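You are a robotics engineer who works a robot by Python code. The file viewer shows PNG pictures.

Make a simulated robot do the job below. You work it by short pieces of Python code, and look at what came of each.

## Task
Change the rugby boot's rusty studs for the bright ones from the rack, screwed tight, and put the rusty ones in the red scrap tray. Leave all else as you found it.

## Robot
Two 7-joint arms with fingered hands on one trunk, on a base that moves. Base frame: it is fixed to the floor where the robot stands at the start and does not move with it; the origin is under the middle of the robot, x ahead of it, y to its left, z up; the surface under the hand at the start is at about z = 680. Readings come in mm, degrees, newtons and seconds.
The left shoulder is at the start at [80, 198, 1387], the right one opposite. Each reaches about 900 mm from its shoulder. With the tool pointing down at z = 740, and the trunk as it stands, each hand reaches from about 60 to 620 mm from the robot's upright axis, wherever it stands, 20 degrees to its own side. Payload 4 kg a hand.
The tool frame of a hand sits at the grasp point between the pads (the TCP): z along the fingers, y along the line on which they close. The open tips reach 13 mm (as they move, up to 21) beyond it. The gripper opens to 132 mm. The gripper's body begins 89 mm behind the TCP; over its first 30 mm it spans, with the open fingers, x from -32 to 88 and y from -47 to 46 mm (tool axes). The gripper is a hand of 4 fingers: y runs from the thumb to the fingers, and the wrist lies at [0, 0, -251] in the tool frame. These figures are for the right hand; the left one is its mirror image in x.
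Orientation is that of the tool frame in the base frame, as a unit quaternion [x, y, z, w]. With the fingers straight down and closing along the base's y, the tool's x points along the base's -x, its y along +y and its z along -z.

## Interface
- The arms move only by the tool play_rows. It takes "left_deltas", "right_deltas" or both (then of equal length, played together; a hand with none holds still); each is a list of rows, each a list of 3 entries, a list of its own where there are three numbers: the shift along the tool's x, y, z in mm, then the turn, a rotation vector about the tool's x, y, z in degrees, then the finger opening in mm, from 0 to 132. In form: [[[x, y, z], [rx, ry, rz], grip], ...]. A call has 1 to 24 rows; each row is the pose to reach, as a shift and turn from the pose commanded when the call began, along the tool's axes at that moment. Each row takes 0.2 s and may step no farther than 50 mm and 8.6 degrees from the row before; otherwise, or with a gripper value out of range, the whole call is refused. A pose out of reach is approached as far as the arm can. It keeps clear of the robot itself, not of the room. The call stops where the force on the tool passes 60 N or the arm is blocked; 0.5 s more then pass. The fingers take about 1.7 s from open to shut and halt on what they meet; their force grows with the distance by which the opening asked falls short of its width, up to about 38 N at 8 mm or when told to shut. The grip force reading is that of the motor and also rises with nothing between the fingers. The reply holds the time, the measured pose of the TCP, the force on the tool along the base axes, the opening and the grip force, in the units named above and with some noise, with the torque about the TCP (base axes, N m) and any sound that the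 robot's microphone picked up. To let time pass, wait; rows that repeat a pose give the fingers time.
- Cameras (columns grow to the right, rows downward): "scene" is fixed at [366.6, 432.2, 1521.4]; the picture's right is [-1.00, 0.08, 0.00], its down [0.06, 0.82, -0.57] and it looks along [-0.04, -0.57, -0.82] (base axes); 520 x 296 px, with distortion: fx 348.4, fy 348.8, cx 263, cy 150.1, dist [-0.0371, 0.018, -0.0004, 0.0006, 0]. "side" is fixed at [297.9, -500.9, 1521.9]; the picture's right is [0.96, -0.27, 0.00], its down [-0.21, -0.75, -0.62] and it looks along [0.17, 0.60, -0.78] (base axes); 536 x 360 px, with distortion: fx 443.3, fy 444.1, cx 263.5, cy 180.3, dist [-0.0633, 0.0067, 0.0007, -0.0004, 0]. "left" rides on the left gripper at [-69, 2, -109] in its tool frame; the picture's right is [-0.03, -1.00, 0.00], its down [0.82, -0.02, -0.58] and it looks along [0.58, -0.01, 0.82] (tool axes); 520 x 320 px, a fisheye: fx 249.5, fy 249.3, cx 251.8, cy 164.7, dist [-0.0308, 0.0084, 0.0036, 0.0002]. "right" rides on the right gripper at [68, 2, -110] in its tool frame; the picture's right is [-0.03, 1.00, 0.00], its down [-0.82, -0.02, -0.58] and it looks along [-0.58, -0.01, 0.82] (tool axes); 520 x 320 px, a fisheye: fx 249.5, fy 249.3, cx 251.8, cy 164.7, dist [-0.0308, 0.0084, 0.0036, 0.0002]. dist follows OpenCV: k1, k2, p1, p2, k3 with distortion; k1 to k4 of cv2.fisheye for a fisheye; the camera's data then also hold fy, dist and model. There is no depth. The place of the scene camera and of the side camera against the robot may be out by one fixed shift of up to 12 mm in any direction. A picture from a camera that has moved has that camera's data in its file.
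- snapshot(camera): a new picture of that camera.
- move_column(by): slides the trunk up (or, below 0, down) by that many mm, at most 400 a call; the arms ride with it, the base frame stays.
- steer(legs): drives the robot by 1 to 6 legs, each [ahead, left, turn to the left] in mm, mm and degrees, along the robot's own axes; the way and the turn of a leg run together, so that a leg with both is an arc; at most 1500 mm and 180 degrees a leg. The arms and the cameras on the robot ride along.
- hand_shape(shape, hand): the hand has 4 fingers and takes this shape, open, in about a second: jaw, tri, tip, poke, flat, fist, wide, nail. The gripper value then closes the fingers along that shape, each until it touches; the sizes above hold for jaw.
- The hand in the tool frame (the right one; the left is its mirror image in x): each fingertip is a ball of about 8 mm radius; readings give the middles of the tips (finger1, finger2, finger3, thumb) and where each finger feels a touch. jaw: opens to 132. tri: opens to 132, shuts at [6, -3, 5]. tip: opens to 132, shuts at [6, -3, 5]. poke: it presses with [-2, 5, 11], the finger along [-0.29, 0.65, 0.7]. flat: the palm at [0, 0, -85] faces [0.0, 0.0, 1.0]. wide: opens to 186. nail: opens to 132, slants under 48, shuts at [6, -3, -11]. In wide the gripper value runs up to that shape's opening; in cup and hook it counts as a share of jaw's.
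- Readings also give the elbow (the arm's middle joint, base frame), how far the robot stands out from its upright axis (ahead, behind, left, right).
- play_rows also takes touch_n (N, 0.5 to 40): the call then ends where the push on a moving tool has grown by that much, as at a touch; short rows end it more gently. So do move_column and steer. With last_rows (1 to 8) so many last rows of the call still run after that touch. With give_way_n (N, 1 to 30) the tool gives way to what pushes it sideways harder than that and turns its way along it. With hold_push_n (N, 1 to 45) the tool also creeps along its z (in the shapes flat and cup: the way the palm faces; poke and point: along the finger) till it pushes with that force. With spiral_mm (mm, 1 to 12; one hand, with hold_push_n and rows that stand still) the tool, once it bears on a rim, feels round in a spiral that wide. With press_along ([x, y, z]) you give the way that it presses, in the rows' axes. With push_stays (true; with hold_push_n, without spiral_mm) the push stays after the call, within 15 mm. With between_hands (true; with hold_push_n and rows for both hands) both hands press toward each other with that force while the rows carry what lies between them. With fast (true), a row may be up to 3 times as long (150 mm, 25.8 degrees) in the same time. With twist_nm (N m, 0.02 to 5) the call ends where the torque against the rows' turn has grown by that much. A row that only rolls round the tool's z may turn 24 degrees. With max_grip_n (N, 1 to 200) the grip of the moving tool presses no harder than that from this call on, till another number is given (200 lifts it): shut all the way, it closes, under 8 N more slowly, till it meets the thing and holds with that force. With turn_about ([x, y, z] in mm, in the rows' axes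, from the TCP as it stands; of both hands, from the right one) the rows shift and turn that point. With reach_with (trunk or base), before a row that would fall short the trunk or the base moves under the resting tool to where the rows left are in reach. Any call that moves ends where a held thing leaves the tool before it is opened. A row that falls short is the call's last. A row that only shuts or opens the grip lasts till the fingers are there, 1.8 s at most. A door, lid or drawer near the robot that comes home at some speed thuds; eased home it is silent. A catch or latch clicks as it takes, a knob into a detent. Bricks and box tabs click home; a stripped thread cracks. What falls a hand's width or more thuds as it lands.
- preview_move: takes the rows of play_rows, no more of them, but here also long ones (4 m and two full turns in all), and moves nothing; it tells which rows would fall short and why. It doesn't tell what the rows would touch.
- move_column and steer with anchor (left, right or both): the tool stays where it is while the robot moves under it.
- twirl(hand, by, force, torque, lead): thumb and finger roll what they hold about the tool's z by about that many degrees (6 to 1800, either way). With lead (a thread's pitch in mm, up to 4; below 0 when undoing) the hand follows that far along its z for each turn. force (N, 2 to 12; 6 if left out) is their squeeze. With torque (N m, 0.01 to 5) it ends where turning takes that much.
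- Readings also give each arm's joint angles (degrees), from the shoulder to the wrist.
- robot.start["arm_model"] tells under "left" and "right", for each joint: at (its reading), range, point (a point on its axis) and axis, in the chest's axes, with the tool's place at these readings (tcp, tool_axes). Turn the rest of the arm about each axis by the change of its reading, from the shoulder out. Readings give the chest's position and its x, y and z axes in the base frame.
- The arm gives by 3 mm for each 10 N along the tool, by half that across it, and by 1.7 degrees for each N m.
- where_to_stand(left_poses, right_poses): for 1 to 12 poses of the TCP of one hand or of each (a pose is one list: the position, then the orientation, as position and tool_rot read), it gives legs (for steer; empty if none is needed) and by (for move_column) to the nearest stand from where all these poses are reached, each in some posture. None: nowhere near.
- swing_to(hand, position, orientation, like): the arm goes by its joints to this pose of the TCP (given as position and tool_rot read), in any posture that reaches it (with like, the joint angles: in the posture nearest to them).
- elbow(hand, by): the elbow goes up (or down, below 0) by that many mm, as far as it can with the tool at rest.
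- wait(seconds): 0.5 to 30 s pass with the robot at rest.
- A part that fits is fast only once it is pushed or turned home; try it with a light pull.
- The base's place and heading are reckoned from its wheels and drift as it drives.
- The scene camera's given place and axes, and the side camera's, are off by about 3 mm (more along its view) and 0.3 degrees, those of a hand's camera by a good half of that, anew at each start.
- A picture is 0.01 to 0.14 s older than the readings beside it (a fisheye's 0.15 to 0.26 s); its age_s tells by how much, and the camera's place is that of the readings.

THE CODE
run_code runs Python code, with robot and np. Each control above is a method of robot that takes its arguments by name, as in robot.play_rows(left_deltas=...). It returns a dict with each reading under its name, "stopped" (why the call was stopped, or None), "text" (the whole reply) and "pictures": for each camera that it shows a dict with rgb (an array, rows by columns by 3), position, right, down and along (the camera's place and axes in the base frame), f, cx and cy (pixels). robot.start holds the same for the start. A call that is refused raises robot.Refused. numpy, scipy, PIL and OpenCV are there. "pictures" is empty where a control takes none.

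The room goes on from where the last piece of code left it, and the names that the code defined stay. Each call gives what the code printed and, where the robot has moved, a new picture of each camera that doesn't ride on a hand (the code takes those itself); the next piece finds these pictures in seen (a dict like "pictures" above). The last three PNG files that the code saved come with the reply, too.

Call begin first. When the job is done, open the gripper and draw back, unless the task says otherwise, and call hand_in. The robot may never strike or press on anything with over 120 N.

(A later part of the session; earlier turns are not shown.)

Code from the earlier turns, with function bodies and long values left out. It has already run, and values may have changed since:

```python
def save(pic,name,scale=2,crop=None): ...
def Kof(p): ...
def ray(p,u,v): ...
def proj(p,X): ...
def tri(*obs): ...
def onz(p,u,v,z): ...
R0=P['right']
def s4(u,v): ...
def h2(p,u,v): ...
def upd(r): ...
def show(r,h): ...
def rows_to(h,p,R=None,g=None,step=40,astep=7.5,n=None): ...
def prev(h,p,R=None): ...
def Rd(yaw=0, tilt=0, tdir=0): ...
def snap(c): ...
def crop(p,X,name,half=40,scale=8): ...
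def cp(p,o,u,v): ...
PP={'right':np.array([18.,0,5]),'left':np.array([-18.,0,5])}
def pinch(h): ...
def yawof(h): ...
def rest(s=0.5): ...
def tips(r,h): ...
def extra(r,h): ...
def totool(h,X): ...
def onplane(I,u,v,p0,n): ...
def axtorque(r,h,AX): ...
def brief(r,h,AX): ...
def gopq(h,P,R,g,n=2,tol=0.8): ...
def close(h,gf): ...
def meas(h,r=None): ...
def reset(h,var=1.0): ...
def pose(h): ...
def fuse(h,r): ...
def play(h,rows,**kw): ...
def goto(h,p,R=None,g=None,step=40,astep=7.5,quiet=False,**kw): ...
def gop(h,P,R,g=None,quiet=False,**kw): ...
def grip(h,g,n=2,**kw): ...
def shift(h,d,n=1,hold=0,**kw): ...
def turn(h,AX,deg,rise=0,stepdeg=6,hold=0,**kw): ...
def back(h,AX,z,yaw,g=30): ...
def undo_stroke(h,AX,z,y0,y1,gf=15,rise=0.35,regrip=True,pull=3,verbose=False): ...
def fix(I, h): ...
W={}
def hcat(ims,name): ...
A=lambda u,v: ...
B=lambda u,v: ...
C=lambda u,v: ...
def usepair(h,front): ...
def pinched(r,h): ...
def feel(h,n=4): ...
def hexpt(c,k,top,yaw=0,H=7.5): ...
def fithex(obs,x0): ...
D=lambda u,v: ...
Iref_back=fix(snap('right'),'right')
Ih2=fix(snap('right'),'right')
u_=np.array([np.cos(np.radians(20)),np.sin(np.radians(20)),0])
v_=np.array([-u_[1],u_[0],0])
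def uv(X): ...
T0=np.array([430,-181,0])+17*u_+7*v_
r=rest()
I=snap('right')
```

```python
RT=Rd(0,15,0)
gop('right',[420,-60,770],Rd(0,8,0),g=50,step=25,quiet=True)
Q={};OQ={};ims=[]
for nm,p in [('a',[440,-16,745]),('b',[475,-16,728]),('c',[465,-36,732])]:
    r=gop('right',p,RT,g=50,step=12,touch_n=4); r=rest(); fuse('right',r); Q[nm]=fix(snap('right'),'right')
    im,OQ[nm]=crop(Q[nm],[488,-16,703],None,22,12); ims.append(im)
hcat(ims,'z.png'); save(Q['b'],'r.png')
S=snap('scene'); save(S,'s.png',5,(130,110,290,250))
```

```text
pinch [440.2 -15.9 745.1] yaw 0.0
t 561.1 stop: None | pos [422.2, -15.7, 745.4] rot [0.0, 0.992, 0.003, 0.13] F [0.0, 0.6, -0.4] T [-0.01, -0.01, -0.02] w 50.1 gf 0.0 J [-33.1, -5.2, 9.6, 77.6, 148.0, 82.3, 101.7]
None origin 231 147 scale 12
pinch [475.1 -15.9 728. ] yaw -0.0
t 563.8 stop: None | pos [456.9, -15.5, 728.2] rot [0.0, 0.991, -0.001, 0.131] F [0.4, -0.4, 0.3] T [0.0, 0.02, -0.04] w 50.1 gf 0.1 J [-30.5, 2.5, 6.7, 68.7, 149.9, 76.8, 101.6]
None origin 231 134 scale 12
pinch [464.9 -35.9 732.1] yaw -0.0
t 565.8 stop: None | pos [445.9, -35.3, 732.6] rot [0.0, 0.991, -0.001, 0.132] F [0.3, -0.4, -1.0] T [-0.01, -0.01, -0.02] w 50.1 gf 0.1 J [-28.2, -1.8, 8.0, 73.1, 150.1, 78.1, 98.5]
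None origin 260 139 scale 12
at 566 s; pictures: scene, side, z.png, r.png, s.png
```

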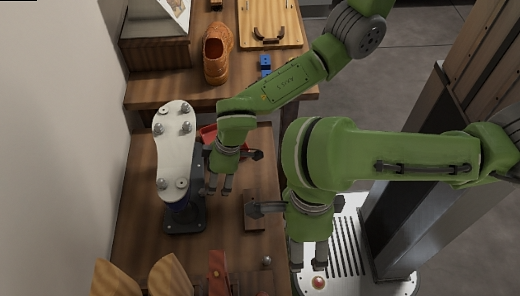

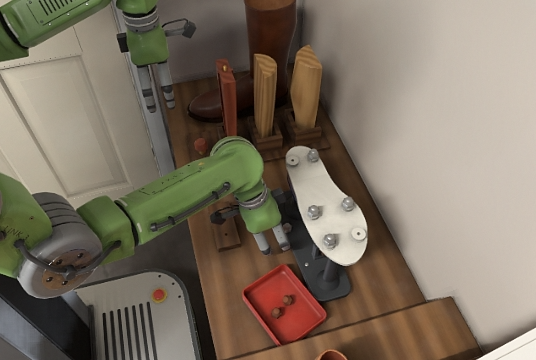

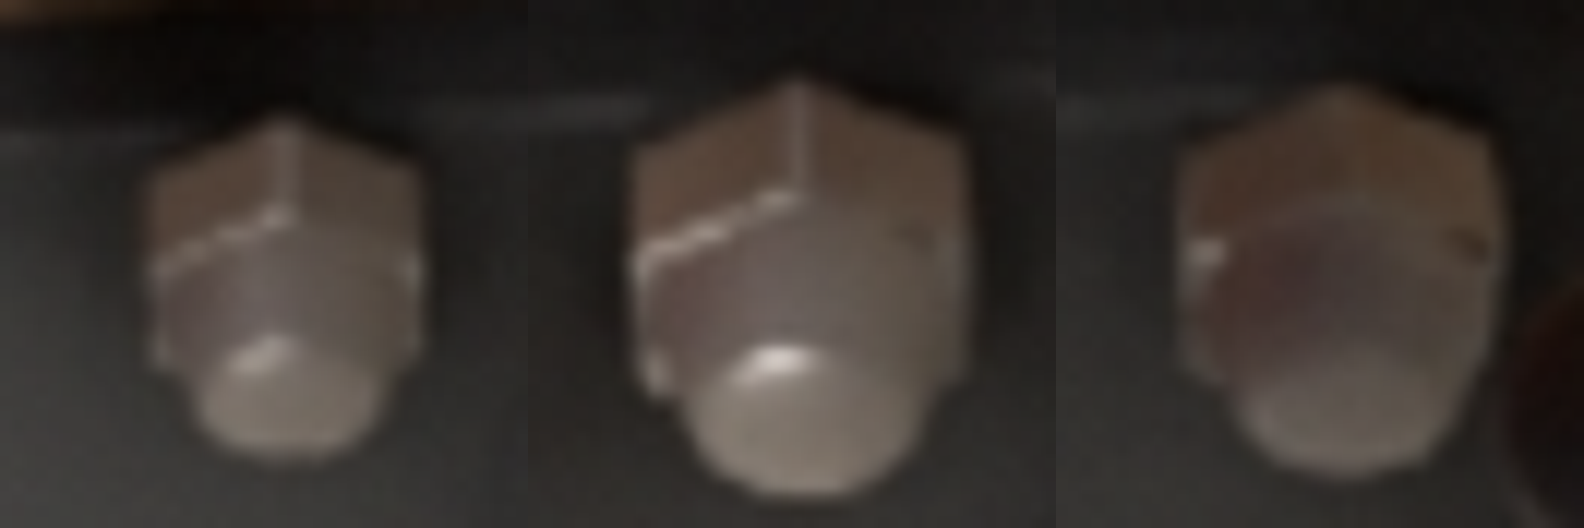

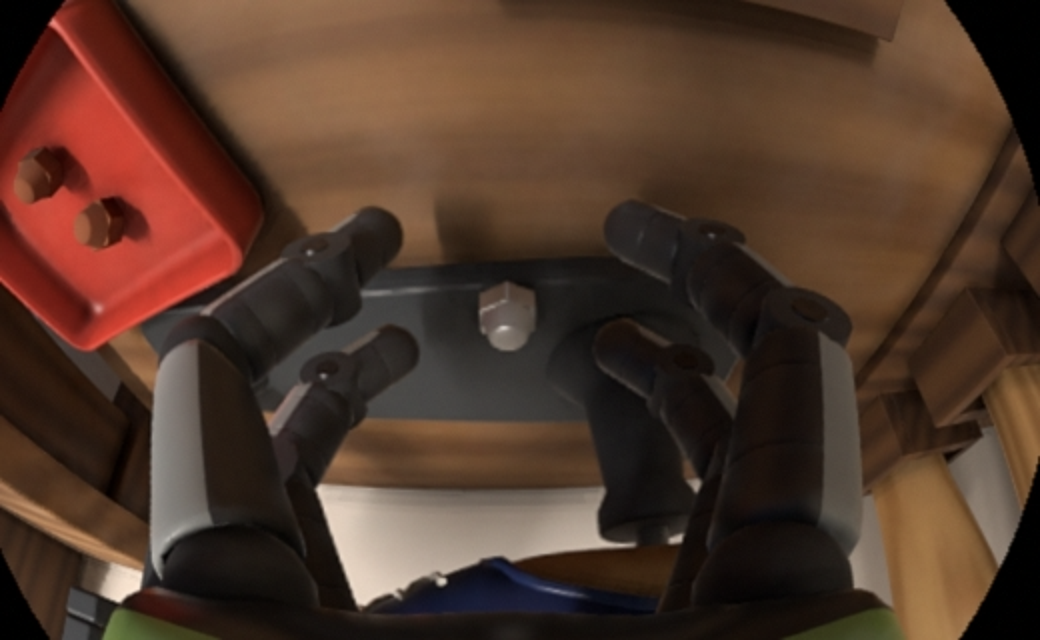

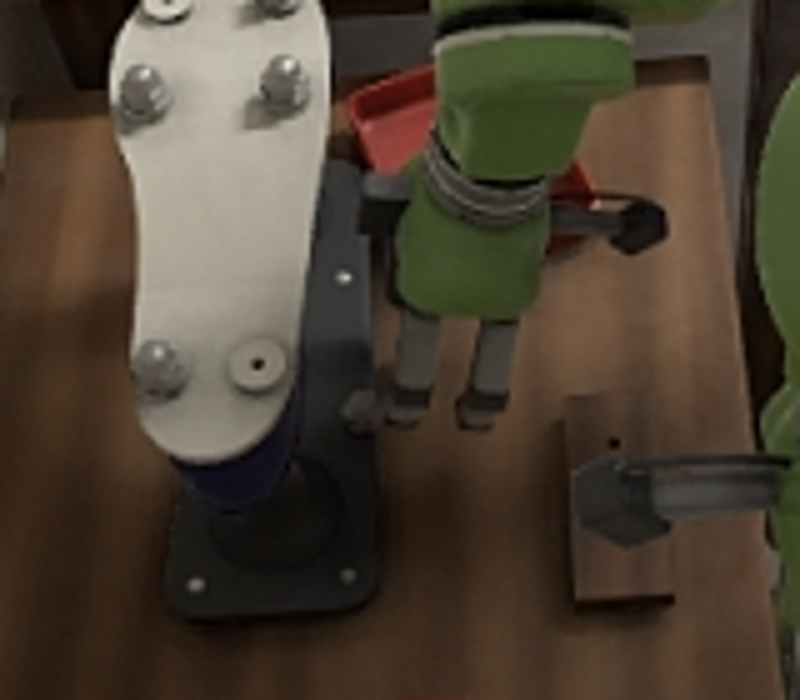

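```python
A=lambda u,v:cp(Q['a'],OQ['a'],u,v); B=lambda u,v:cp(Q['b'],OQ['b'],u-528,v); C=lambda u,v:cp(Q['c'],OQ['c'],u-1056,v)
oa=[(A(286,113),0,0),(A(284,212),0,1),(A(148,178),1,0),(A(422,165),-1,0),(A(155,268),1,1),(A(418,265),-1,1),(A(158,368),2,1),(A(420,358),-2,1)]
ob=[(B(798,75),0,0),(B(797,195),0,1),(B(633,152),1,0),(B(965,145),-1,0),(B(640,260),1,1),(B(650,395),2,1),(B(965,375),-2,1)]
oc=[(C(1345,80),0,0),(C(1182,152),1,0),(C(1485,135),-1,0),(C(1205,252),1,1)]
for ob_ in (oa,ob,oa+ob+oc): fithex(ob_,[488,-16,697])
p,R=pose('right')
s5=lambda u,v:(S,130+(u+.5)/5-.5,110+(v+.5)/5-.5)
for nm,q,yy in [('box near top',(362,200),15),('box near bottom',(360,233),15),('box far top',(363,175),-15),('finger',(402,415),33),('fingerF',(475,420),33),('cam',(665,230),0)]:
    X=onplane(*s5(*q),p+R.apply([0,yy,0]),R.apply([0,1,0])); print(nm,X,totool('right',X))
print(proj(S,[488,-16,708])*5-[650,550], proj(S,[510.2,42.3,855.5])*5-[650,550])
Sd=snap('side'); save(Sd,'sd.png',6,(200,150,340,280))
```

```text
hex fit [484.7 -14.8 700.7   0.2   8.3] rms 0.28
hex fit [486.  -15.8 700.5   0.7   8.4] rms 0.32
hex fit [486.8 -15.4 699.2   0.6   8.6] rms 0.64
box near top [467.5 -20.7 888.4] [ -61.1   15.  -145.3]
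box near bottom [472.1 -20.7 862.7] [ -58.9   15.  -119.3]
box far top [470.9 -50.7 866.3] [ -58.6  -15.  -123.1]
finger [470.5  -2.8 720.6] [-20.5  33.   17.6]
fingerF [433.8  -2.8 709.8] [17.8 33.  18.4]
cam [331.4 -35.7 827. ] [  86.3    0.  -121.3]
[370.1 404.3] [270.1 364.7]
at 566 s; pictures: sd.png
```

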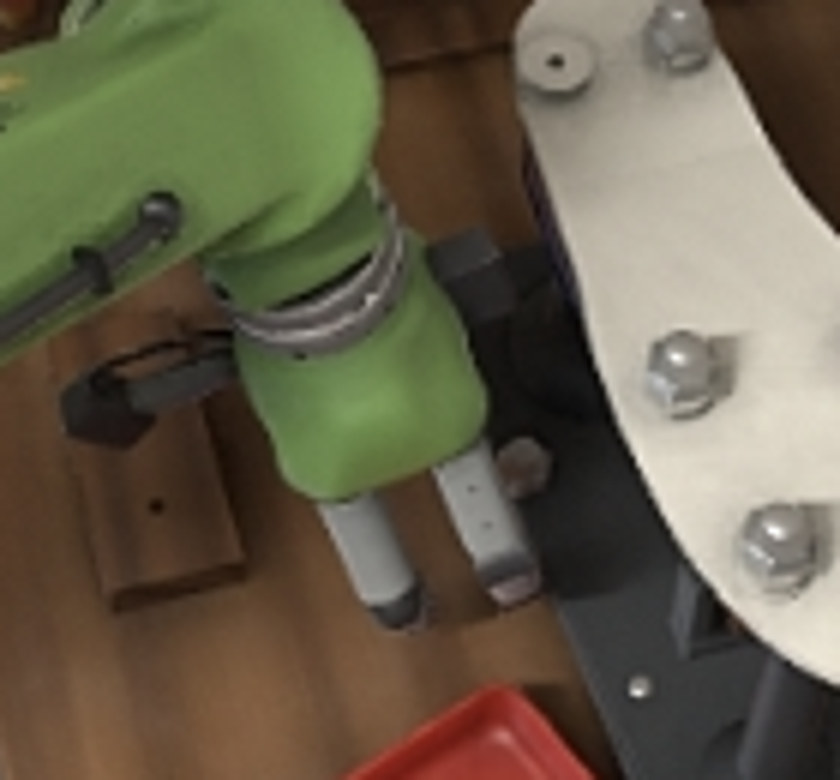

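```python
RT=Rd(0,21,0)
PS=np.array([486.3,-15.5,704.5])
r=gop('right',[470,-15.5,732],RT,g=34,step=10,touch_n=3)
r=gop('right',[482,-15.5,718],RT,g=34,step=4,touch_n=2)
r=rest(); fuse('right',r)
r=gop('right',PS+[0,0,1],RT,g=34,step=2.5,touch_n=2)
r=rest(); fuse('right',r); print(r['right_mean force'],r.get('right_touch'),pinch('right'))
I=fix(snap('right'),'right'); save(I,'r.png')
_,o=crop(I,pinch('right'),'rz.png',40,10)
Sd=snap('side'); save(Sd,'sd.png',6,(200,150,340,280))
```

```text
pinch [469.9 -15.3 731.7] yaw -0.0
t 567.8 stop: None | pos [450.6, -14.4, 728.6] rot [0.001, 0.984, 0.001, 0.18] F [0.0, 0.3, 0.1] T [0.0, 0.01, 0.03] w 33.6 gf 0.0 J [-32.9, -1.8, 6.5, 72.8, 147.7, 70.9, 108.1]
pinch [482.  -15.4 718. ] yaw -0.0
t 569.4 stop: None | pos [463.6, -14.9, 716.1] rot [0.001, 0.984, 0.001, 0.18] F [-0.1, -0.3, -0.1] T [-0.02, -0.01, -0.03] w 34.5 gf 0.1 J [-31.7, 1.9, 4.6, 67.9, 149.0, 66.9, 108.9]
pinch [486.4 -15.3 705.4] yaw -0.0
t 571.8 stop: None | pos [468.8, -14.3, 703.0] rot [0.001, 0.984, 0.001, 0.18] F [0.1, 0.6, -0.8] T [-0.02, 0.01, 0.01] w 34.5 gf 0.1 J [-31.2, 4.4, 3.0, 64.2, 149.8, 63.5, 110.2]
[0.16, -0.05, 0.2] None [486.6 -15.2 705.3]
rz.png origin 218 131 scale 10
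at 572 s; pictures: scene, side, r.png, rz.png, sd.png
```

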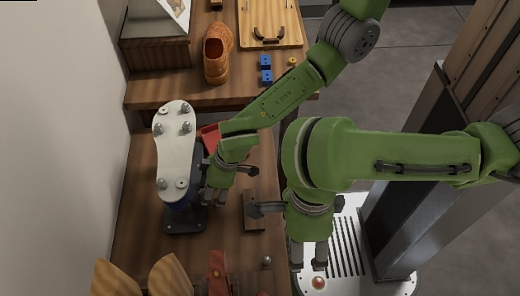

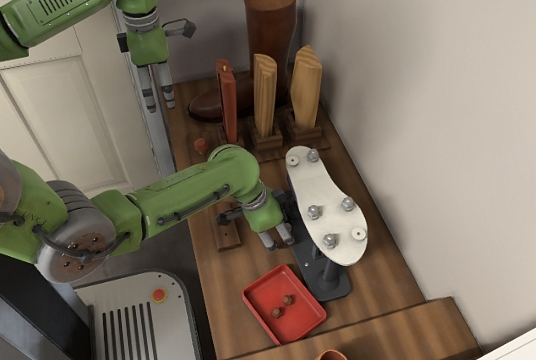

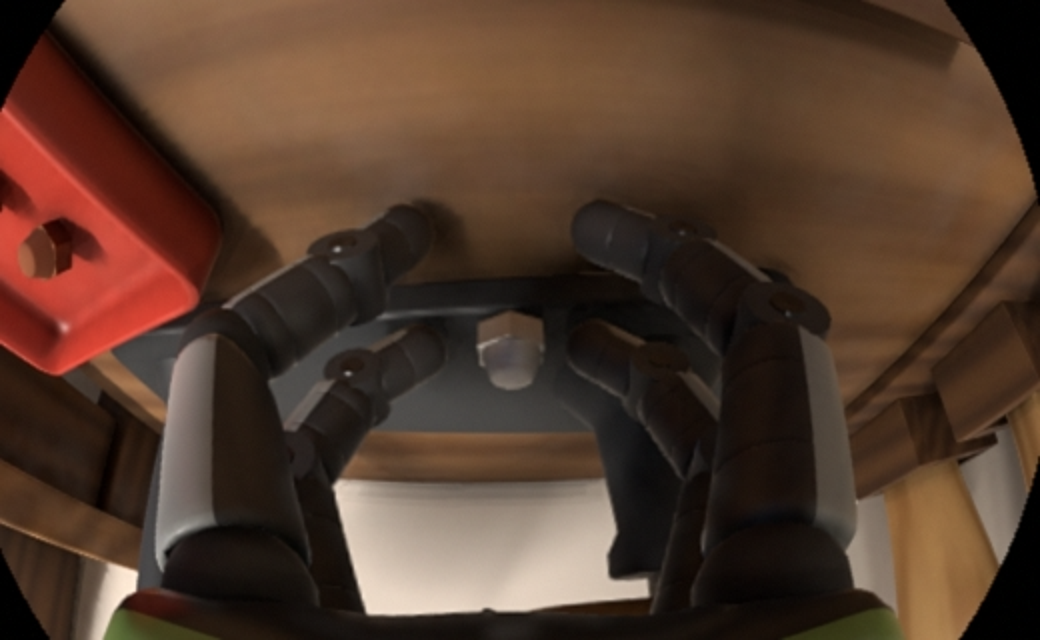

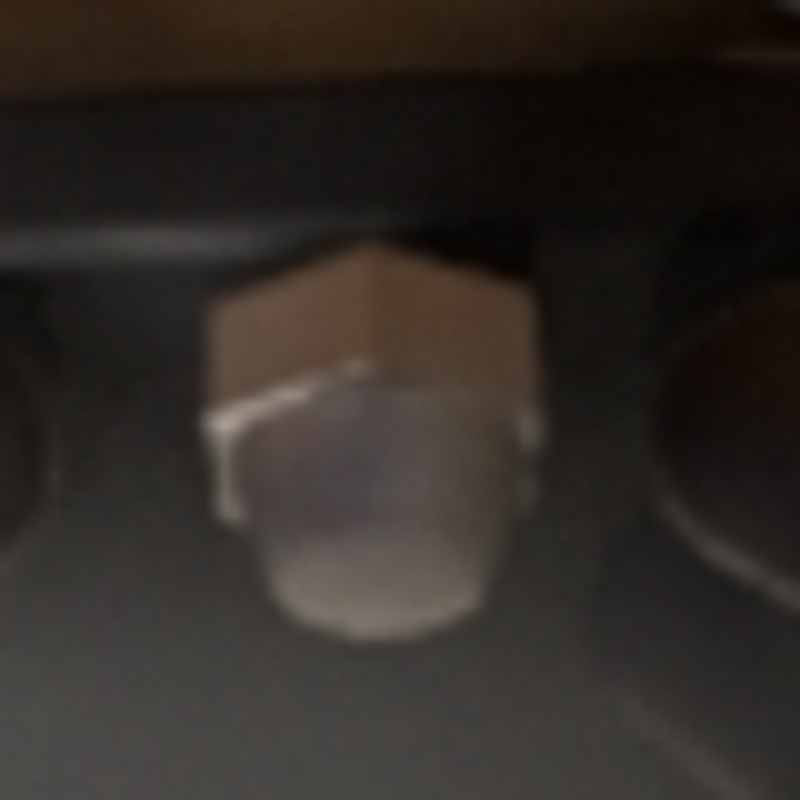

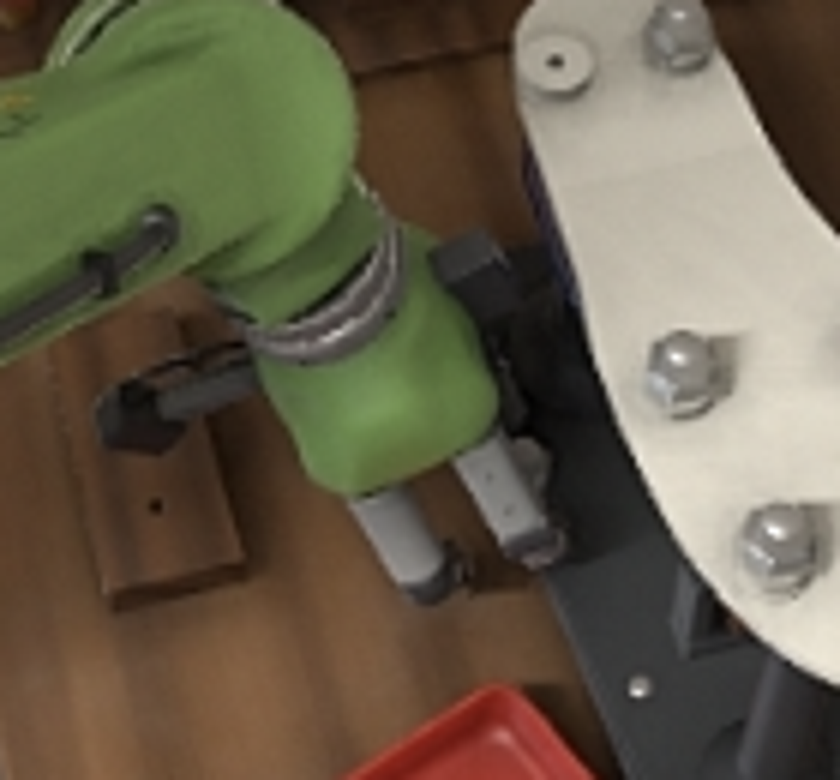

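```python
D=lambda u,v:cp(I,o,u,v)
od=[(D(375,238),0,0),(D(368,370),0,1),(D(208,300),1,0),(D(537,290),-1,0),(D(208,425),1,1),(D(540,420),-1,1),(D(222,522),2,1),(D(535,512),-2,1)]
x=fithex(od,[488,-16,697]); fithex(od+oa+ob+oc,[488,-16,697])
print('pinch px',(proj(I,pinch('right'))-o[:2]+.5)*10,'hex mid px',(proj(I,x[:3]+[0,0,4.2])-o[:2]+.5)*10)
shift('right',[-0.3,1.0,-1.3],2,2)
grip('right',24,2); rest()
I1=snap('right')
r=close('right',5); print(r.get('right_touch'),r['right_mean force'])
r=rest(1); print(r.get('right_touch'),r['right_mean force'],r['right_finger_force'])
I2=snap('right')
hcat([crop(I1,pinch('right'),None,35,10)[0],crop(I2,pinch('right'),None,35,10)[0]],'z.png')
```

```text
hex fit [482.9 -16.9 703.4   0.4   8.3] rms 0.22
hex fit [482.4 -16.1 703.4   0.5   8.3] rms 1.05
pinch px [405.4 408.6] hex mid px [375.8 409.1]
[None, [-17.5, 7.7, 4.5], [-17.9, -9.2, 5.8], None] [-0.28, -0.08, -0.11]
[None, [-18.0, 8.5, 4.5], [-17.9, -9.7, 6.6], None] [-0.14, 0.19, 0.15] 5.0
None origin 218 136 scale 10
None origin 217 137 scale 10
at 578 s; pictures: scene, side, z.png
```

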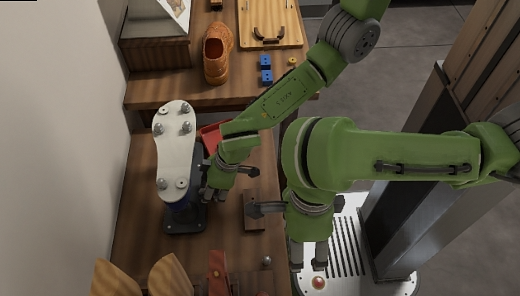

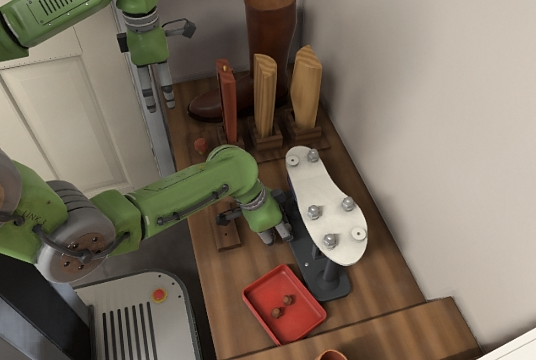

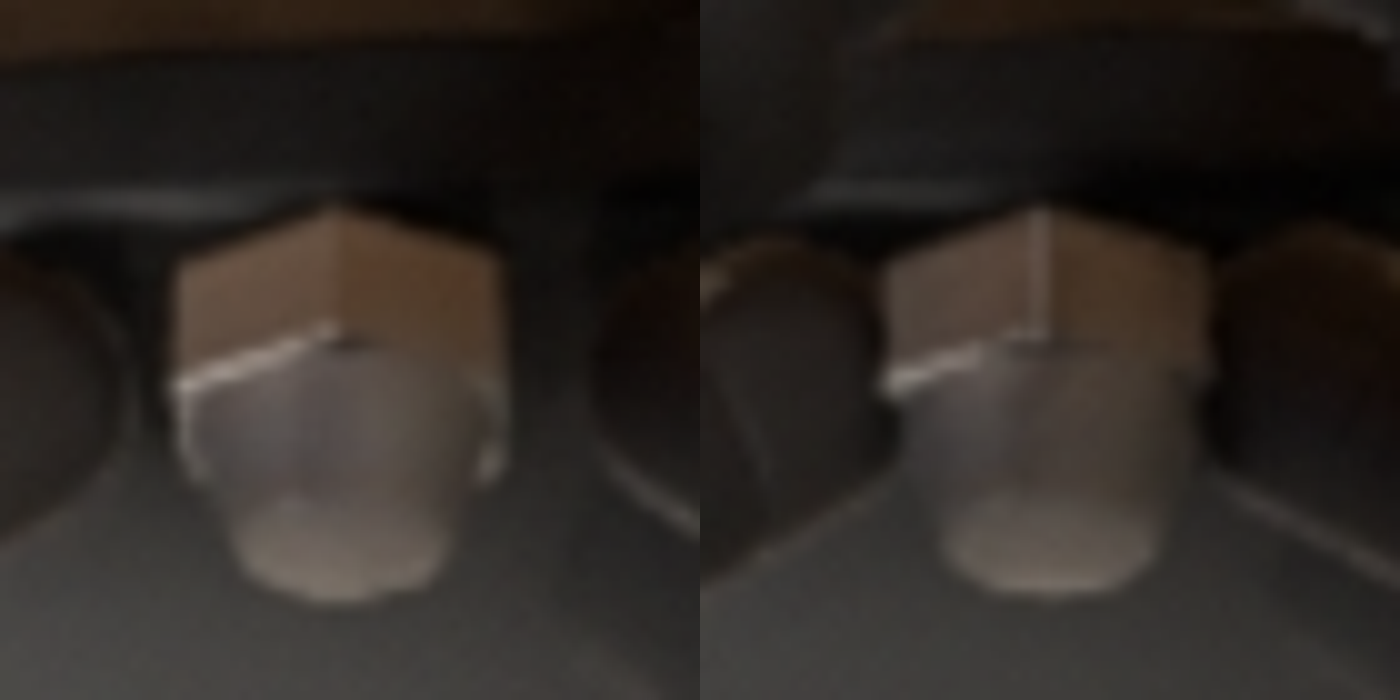

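```python
grip('right',0,3,max_grip_n=20); r=rest(); print(r.get('right_touch'),r['right_mean force'])
Pgrab=pinch('right').copy(); print(Pgrab)
r=shift('right',[-3,0,8],4,1); r=shift('right',[-25,0,15],5,2); r=rest(); print(r.get('right_touch'),r['right_mean force'])
gop('right',[440,10,760],RT,step=20,quiet=True)
gop('right',[440,42,890],RT,step=20,quiet=True)
gop('right',[510.2,42.3,885],RT,step=15); r=rest(); fuse('right',r)
I=fix(snap('right'),'right'); save(I,'r.png')
_,o=crop(I,pinch('right'),'rz.png',45,10)
```

```text
[None, [-17.5, 8.3, 4.4], [-18.4, -9.6, 5.1], None] [0.15, -0.37, -0.36]
[486.3 -14.3 704. ]
[None, [-17.6, 8.4, 5.9], [-17.9, -10.0, 4.9], None] [-0.06, -0.5, -0.21]
pinch [510.1  42.1 884.8] yaw -0.0
t 586.8 stop: None | pos [491.3, 41.6, 882.3] rot [0.0, 0.983, 0.0, 0.182] F [0.0, 0.0, -0.3] T [0.01, 0.0, -0.02] w 3.2 gf 19.5 J [-36.8, 0.0, 20.8, 81.6, 135.3, 103.0, 93.9]
   > right_touch: [-, [-17.3, 7.2, 5.2], [-18.3, -9.3, 5.3], -]
rz.png origin 208 130 scale 10
at 587 s; pictures: scene, side, r.png, rz.png
```

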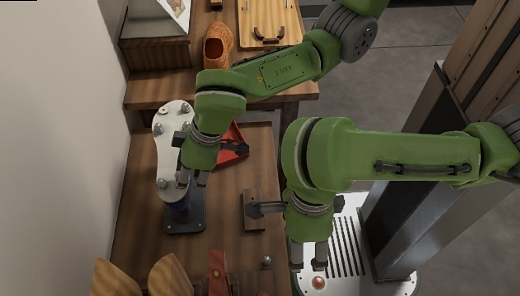

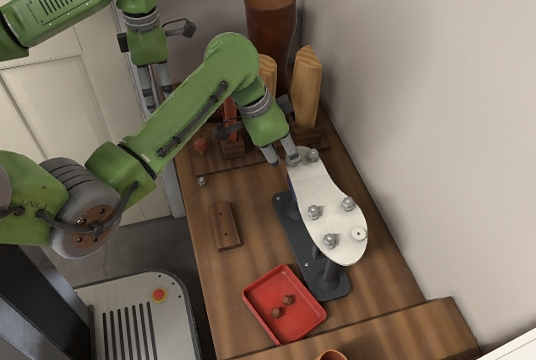

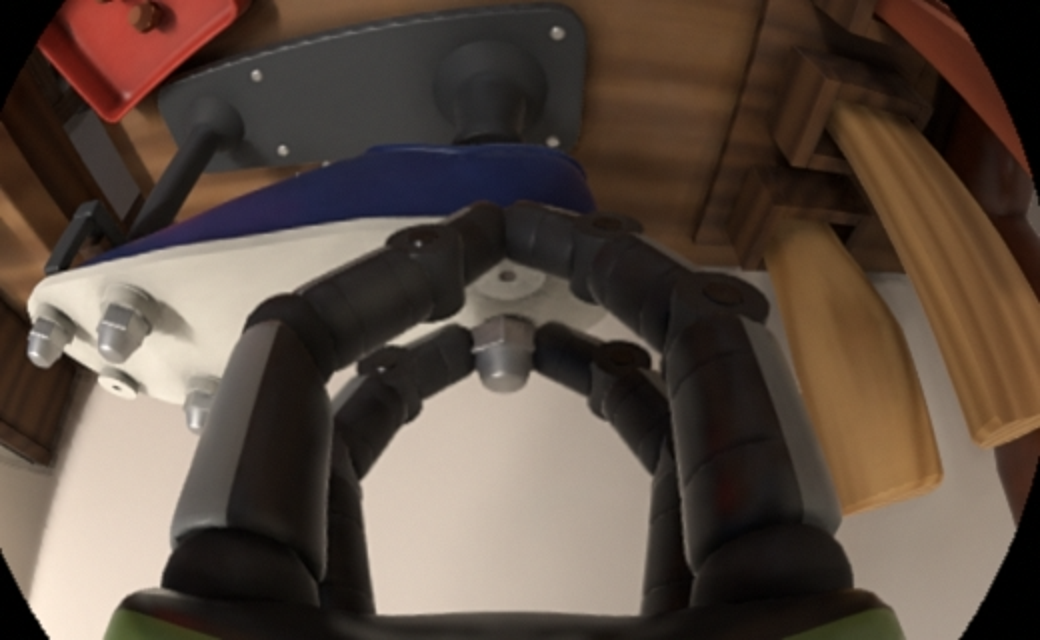

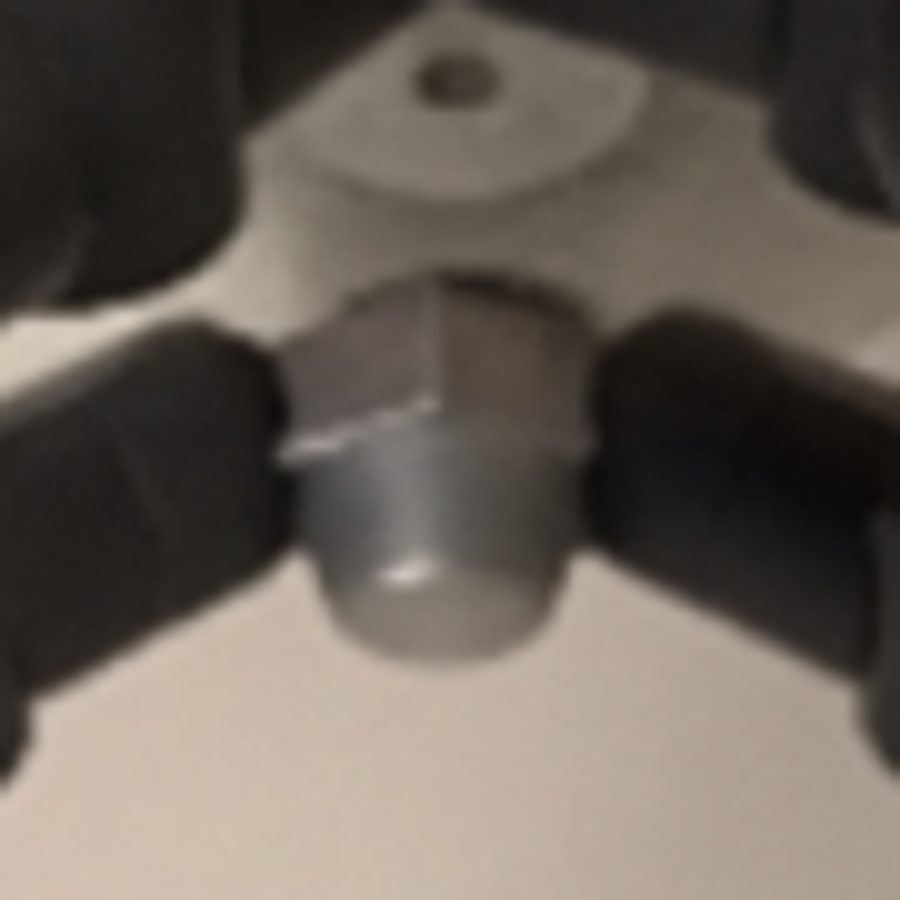

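```python
D=lambda u,v:cp(I,o,u,v)
print('hole',onz(*D(456,80),855.5), tri(D(456,80),h2(Ih2,506,269)))
oe=[(D(432,277),0,0),(D(438,403),0,1),(D(278,345),1,0),(D(594,330),-1,0),(D(283,457),1,1),(D(594,445),-1,1)]
x=fithex(oe,[510,42,881]); print(pinch('right'))
ims=[];OO=[]
for J in (Ih2,Iref_back,W['b']):
    im,oo=crop(J,[486,-16,708],None,16,16); ims.append(im); OO.append(oo)
hcat(ims,'z.png')
Iheld=I; oheld=o
```

```text
hole [511.9  42.4 855.5] (array([509.8,  42.2, 857.3]), array([0.2, 0.2]))
hex fit [512.8  41.3 878.4   1.6   7.9] rms 0.34
[510.1  42.  884.6]
None origin 190 48 scale 16
None origin 226 19 scale 16
None origin 190 35 scale 16
at 587 s; pictures: z.png
```

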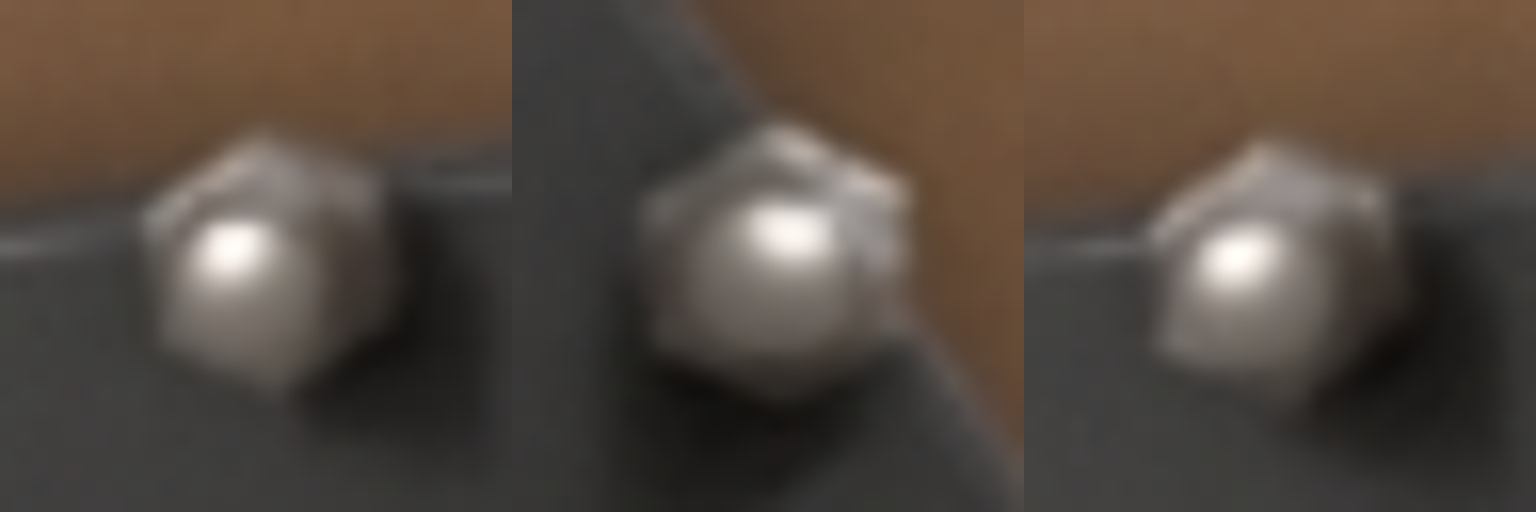

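```python
tops=[cp(Ih2,OO[0],272,265),cp(Iref_back,OO[1],266,262),cp(W['b'],OO[2],260,272)]
for t in tops: print(onz(*t,704))
def mid(obs):
    x=fithex(obs,[488,-16,697]); J=obs[0][0][0]; return (J,*proj(J,x[:3]+[0,0,4.15]))
ms=[mid(q) for q in (oa,ob,od)]
print(tri(*tops,*ms))
```

```text
[486.7 -15.6 704. ]
[486.  -16.1 704. ]
[487.2 -16.6 704. ]
hex fit [484.7 -14.8 700.7   0.2   8.3] rms 0.28
hex fit [486.  -15.8 700.5   0.7   8.4] rms 0.32
hex fit [482.9 -16.9 703.4   0.4   8.3] rms 0.22
(array([486.5, -15.9, 704.4]), array([0.5, 0.6, 0.8, 1.4, 0.2, 1.2]))
at 587 s; pictures: none, as the robot has not moved
```

```python
grip('right',0,2,max_grip_n=28)
gop('right',[510.1,43.0,872],RT,step=4); r=rest(); fuse('right',r)
gop('right',[510.1,43.0,868],RT,step=2,quiet=True); r=rest(); fuse('right',r)
gop('right',[510.1,43.0,867],RT,step=2,quiet=True)
for i in range(14):
    r=shift('right',[0,0,-0.6],1,0); r=rest(); F=r['right_mean force']; print(pinch('right'),F)
    if F[2]>2.5: break
print(r.get('right_touch'))
I=fix(snap('right'),'right'); save(I,'r.png')
_,o=crop(I,pinch('right'),'rz.png',45,10)
```

```text
pinch [510.3  43.1 871.9] yaw -0.0
t 589.4 stop: None | pos [492.4, 43.6, 869.4] rot [0.001, 0.983, 0.0, 0.183] F [0.3, 0.2, -0.9] T [0.0, 0.0, 0.0] w 3.6 gf 28.4 J [-36.8, 0.8, 19.4, 80.3, 136.4, 100.4, 95.5]
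   > right_touch: [-, [-17.9, 8.9, 4.6], [-18.5, -10.1, 5.2], -]
[510.2  43.  866.4] [0.47, -0.11, -0.43]
[510.2  43.  865.8] [0.05, 0.05, -0.07]
[510.2  43.  865.2] [0.07, -0.19, -0.61]
[510.2  43.  864.6] [-0.38, 1.18, 0.35]
[510.2  43.  864. ] [0.08, 1.41, 1.31]
[510.2  43.  863.4] [-0.05, 1.63, 2.62]
[None, [-17.8, 9.0, 5.8], [-17.9, -8.9, 4.7], None]
rz.png origin 207 127 scale 10
at 597 s; pictures: scene, side, r.png, rz.png
```

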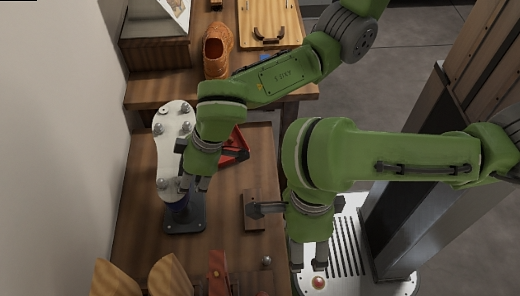

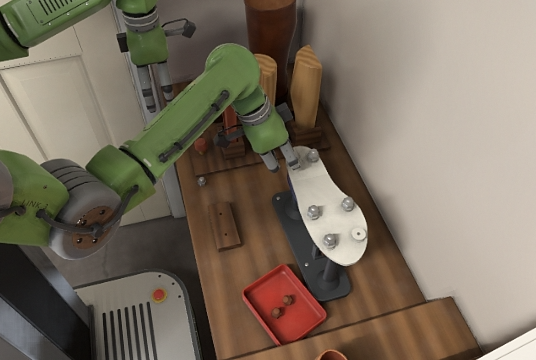

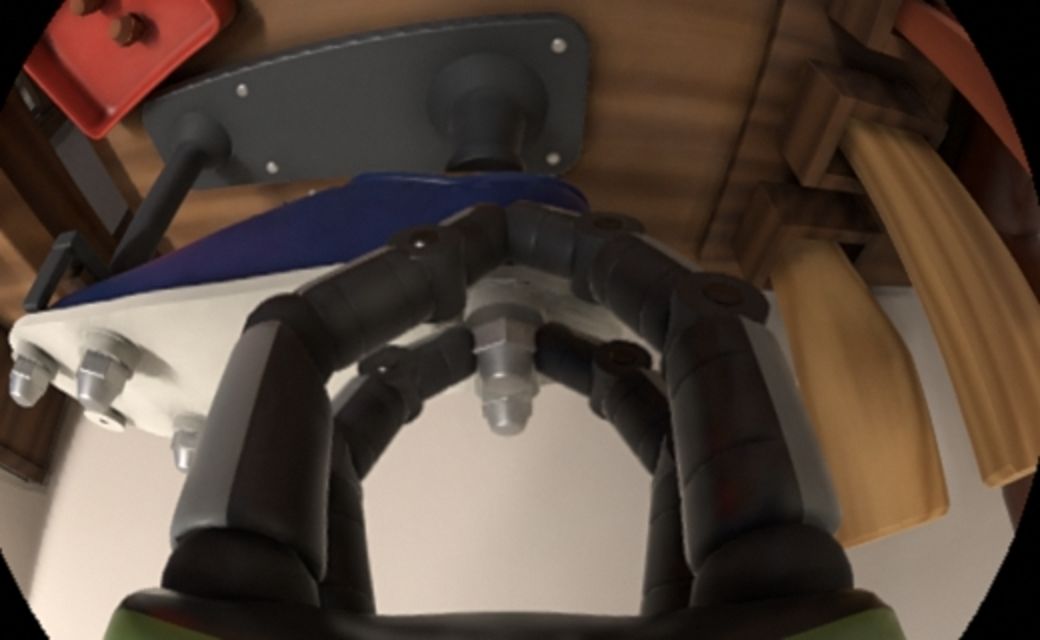

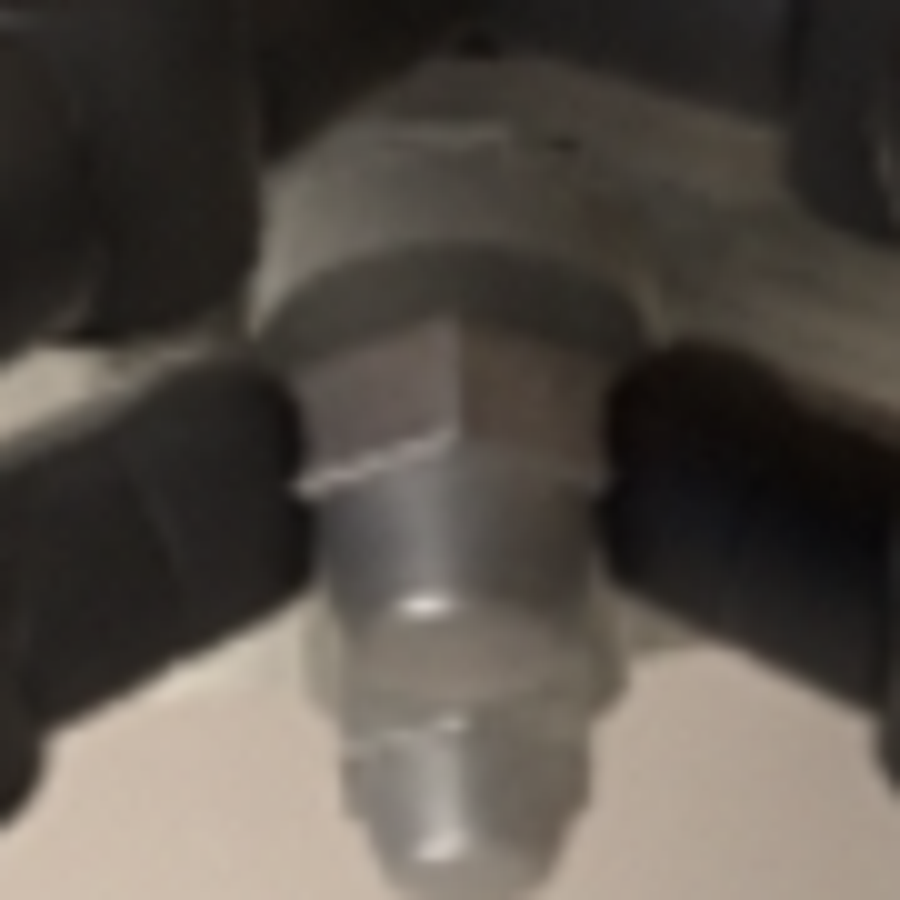

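```python
def probe(h,seq):
    for d in seq:
        r=shift(h,d,1,0); r=rest(0.6); print(d,pinch(h),r[h+'_mean force'])
probe('right',[[0,0.6,0],[0,1.0,0],[0,0.6,0],[0,-1.6,0],[0,-1.3,0],[0,1.3,0],[0.8,0,0],[-0.8,0,0],[-0.8,0,0],[0.8,0,0]])
```

```text
[0, 0.6, 0] [510.2  43.6 863.4] [-1.23, 0.08, 1.94]
[0, 1.0, 0] [510.2  44.6 863.4] [-1.83, -0.77, 1.52]
[0, 0.6, 0] [510.2  45.2 863.4] [-1.44, -2.13, 1.67]
[0, -1.6, 0] [510.2  43.6 863.4] [0.25, -0.09, 1.18]
[0, -1.3, 0] [510.2  42.3 863.4] [-0.93, 0.84, 1.63]
[0, 1.3, 0] [510.2  43.6 863.4] [-0.05, -0.84, 1.42]
[0.8, 0, 0] [511.   43.6 863.4] [-1.07, 0.39, 1.8]
[-0.8, 0, 0] [510.2  43.6 863.4] [-1.15, 0.75, 1.99]
[-0.8, 0, 0] [509.4  43.6 863.4] [-0.6, 1.32, 1.25]
[0.8, 0, 0] [510.2  43.6 863.4] [-1.16, 1.48, 1.99]
at 607 s; pictures: scene, side
```

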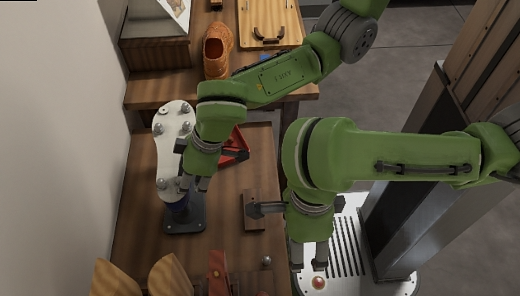

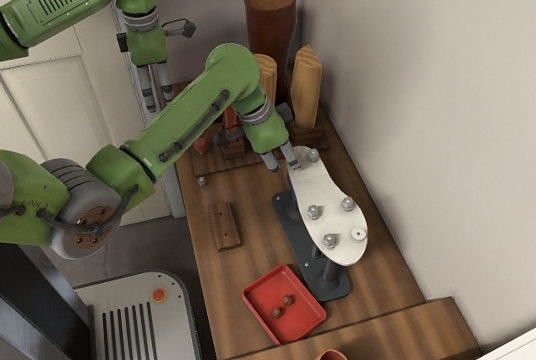

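```python
AXH=np.array([510.0,43.0])
shift('right',[-0.3,0.1,-0.6],1,0); r=rest(); print(r['right_mean force'])
def tstep(h,AX,deg,rise=0,**kw):
    r=turn(h,AX,deg,rise=rise,stepdeg=3,hold=1,twist_nm=0.35,**kw); st=r['stopped']; r2=rest()
    print('yaw %.1f'%yawof(h),pinch(h),'F',r2[h+'_mean force'],'Tz %.2f'%axtorque(r2,h,AX),r2.get(h+'_touch'),st,[(k,r[k]) for k in r if 'sound' in k or 'heard' in k])
    return st
for d in [15,15,-15,-15,-15,-15,-10]:
    if tstep('right',AXH,d): break
I=fix(snap('right'),'right'); save(I,'r.png')
_,o=crop(I,pinch('right'),'rz.png',45,10)
```

```text
[-1.3, 1.25, 1.63]
yaw 15.0 [509.7  43.7 862.8] F [0.19, -1.27, 1.38] Tz -0.31 [None, [-18.1, 8.9, 4.6], [-18.9, -9.7, 5.0], None] None []
yaw 30.0 [509.5  43.6 862.8] F [-4.64, -4.99, 2.2] Tz -0.13 [None, [-18.0, 8.8, 8.7], [-19.9, -10.3, 5.9], None] None []
yaw 15.0 [509.7  43.7 862.8] F [-6.76, -3.08, 2.29] Tz 0.11 [None, [-20.9, 8.1, 6.8], [-18.9, -11.9, 8.6], None] None []
yaw -0.0 [509.9  43.7 862.8] F [-9.18, 0.46, 3.13] Tz 0.07 [None, [-19.5, 7.4, 7.9], [-20.2, -9.6, 6.6], None] None []
yaw -15.0 [510.1  43.7 862.8] F [-8.93, 2.21, 2.3] Tz 0.07 [None, [-20.4, 8.2, 7.5], [-18.6, -9.3, 7.9], None] None []
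yaw -30.0 [510.2  43.7 862.8] F [-9.09, 7.44, 0.39] Tz 0.09 [None, [-20.0, 7.3, 8.1], [-20.4, -7.4, 6.3], None] None []
yaw -40.0 [510.4  43.6 862.8] F [-10.1, 8.8, 2.71] Tz 0.12 [None, [-20.1, 8.1, 8.9], [-19.9, -8.1, 5.5], None] None []
rz.png origin 209 127 scale 10
at 621 s; pictures: scene, side, r.png, rz.png
```

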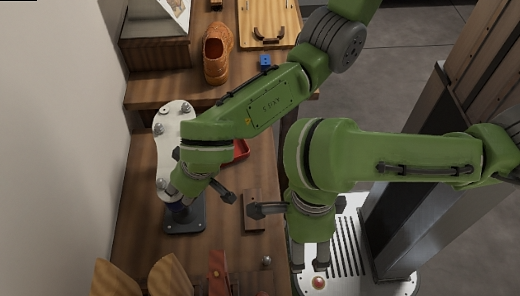

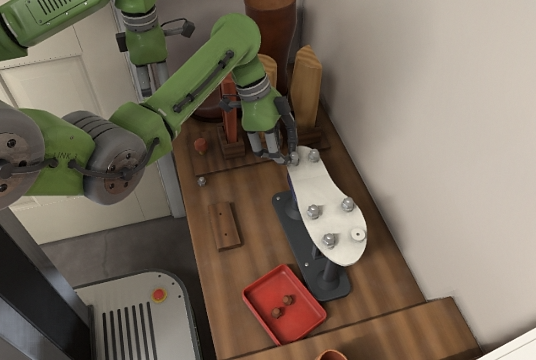

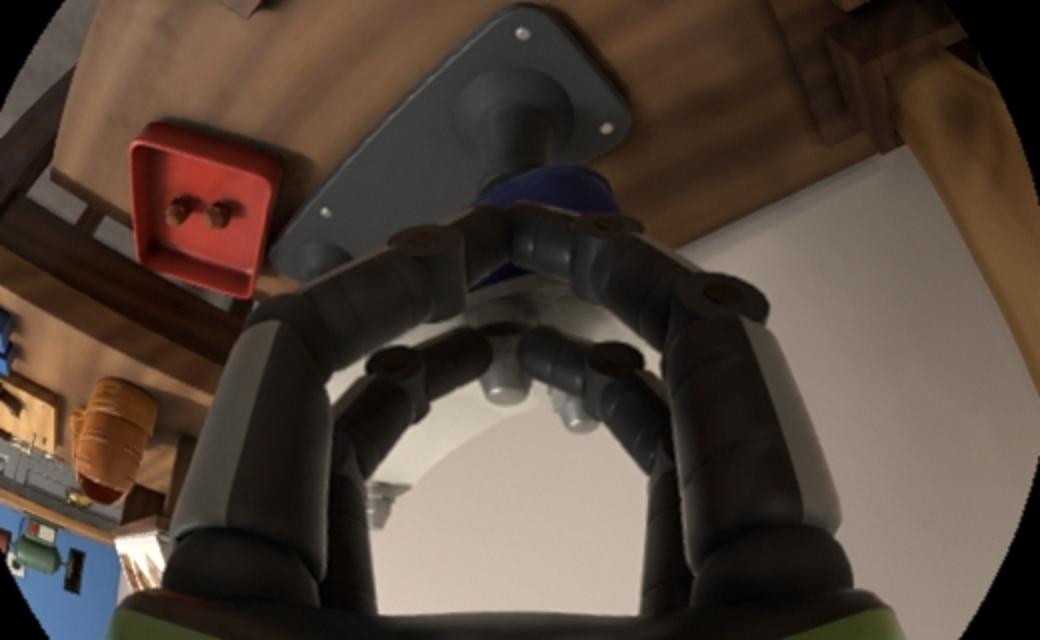

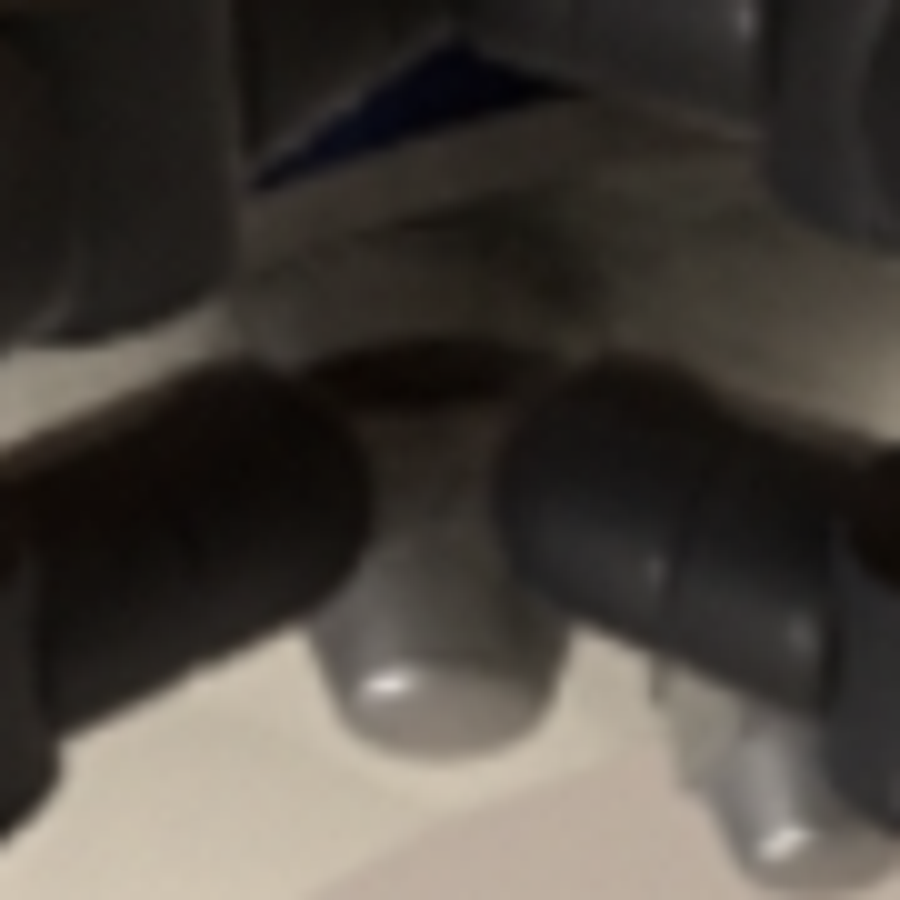

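```python
print(meas('right')[0]+meas('right')[1].apply(PP['right']))
r=grip('right',30,3); r=rest(); print(r['right_mean force'],r.get('right_touch'))
I1=fix(snap('right'),'right')
r=shift('right',[0,0,30],6,2); r=rest()
gop('right',[510,42.5,893],Rd(0),g=34,step=10); r=rest(); fuse('right',r)
I=fix(snap('right'),'right'); save(I,'r.png')
hcat([crop(I1,[510,42.5,863],None,35,10)[0],crop(I,[510,42.5,863],None,35,10)[0]],'z.png')
```

```text
[506.8  48.5 863.9]
[-0.42, -0.25, -0.03] None
pinch [510.   42.5 893.3] yaw -0.0
t 627.8 stop: None | pos [492.0, 42.6, 899.2] rot [0.0, 1.0, -0.003, 0.001] F [0.5, -0.2, 0.1] T [0.0, 0.02, 0.04] w 33.9 gf 0.1 J [-30.4, 13.3, 24.5, 63.9, 134.5, 127.2, 75.1]
None origin 218 139 scale 10
None origin 218 111 scale 10
at 628 s; pictures: scene, side, r.png, z.png
```

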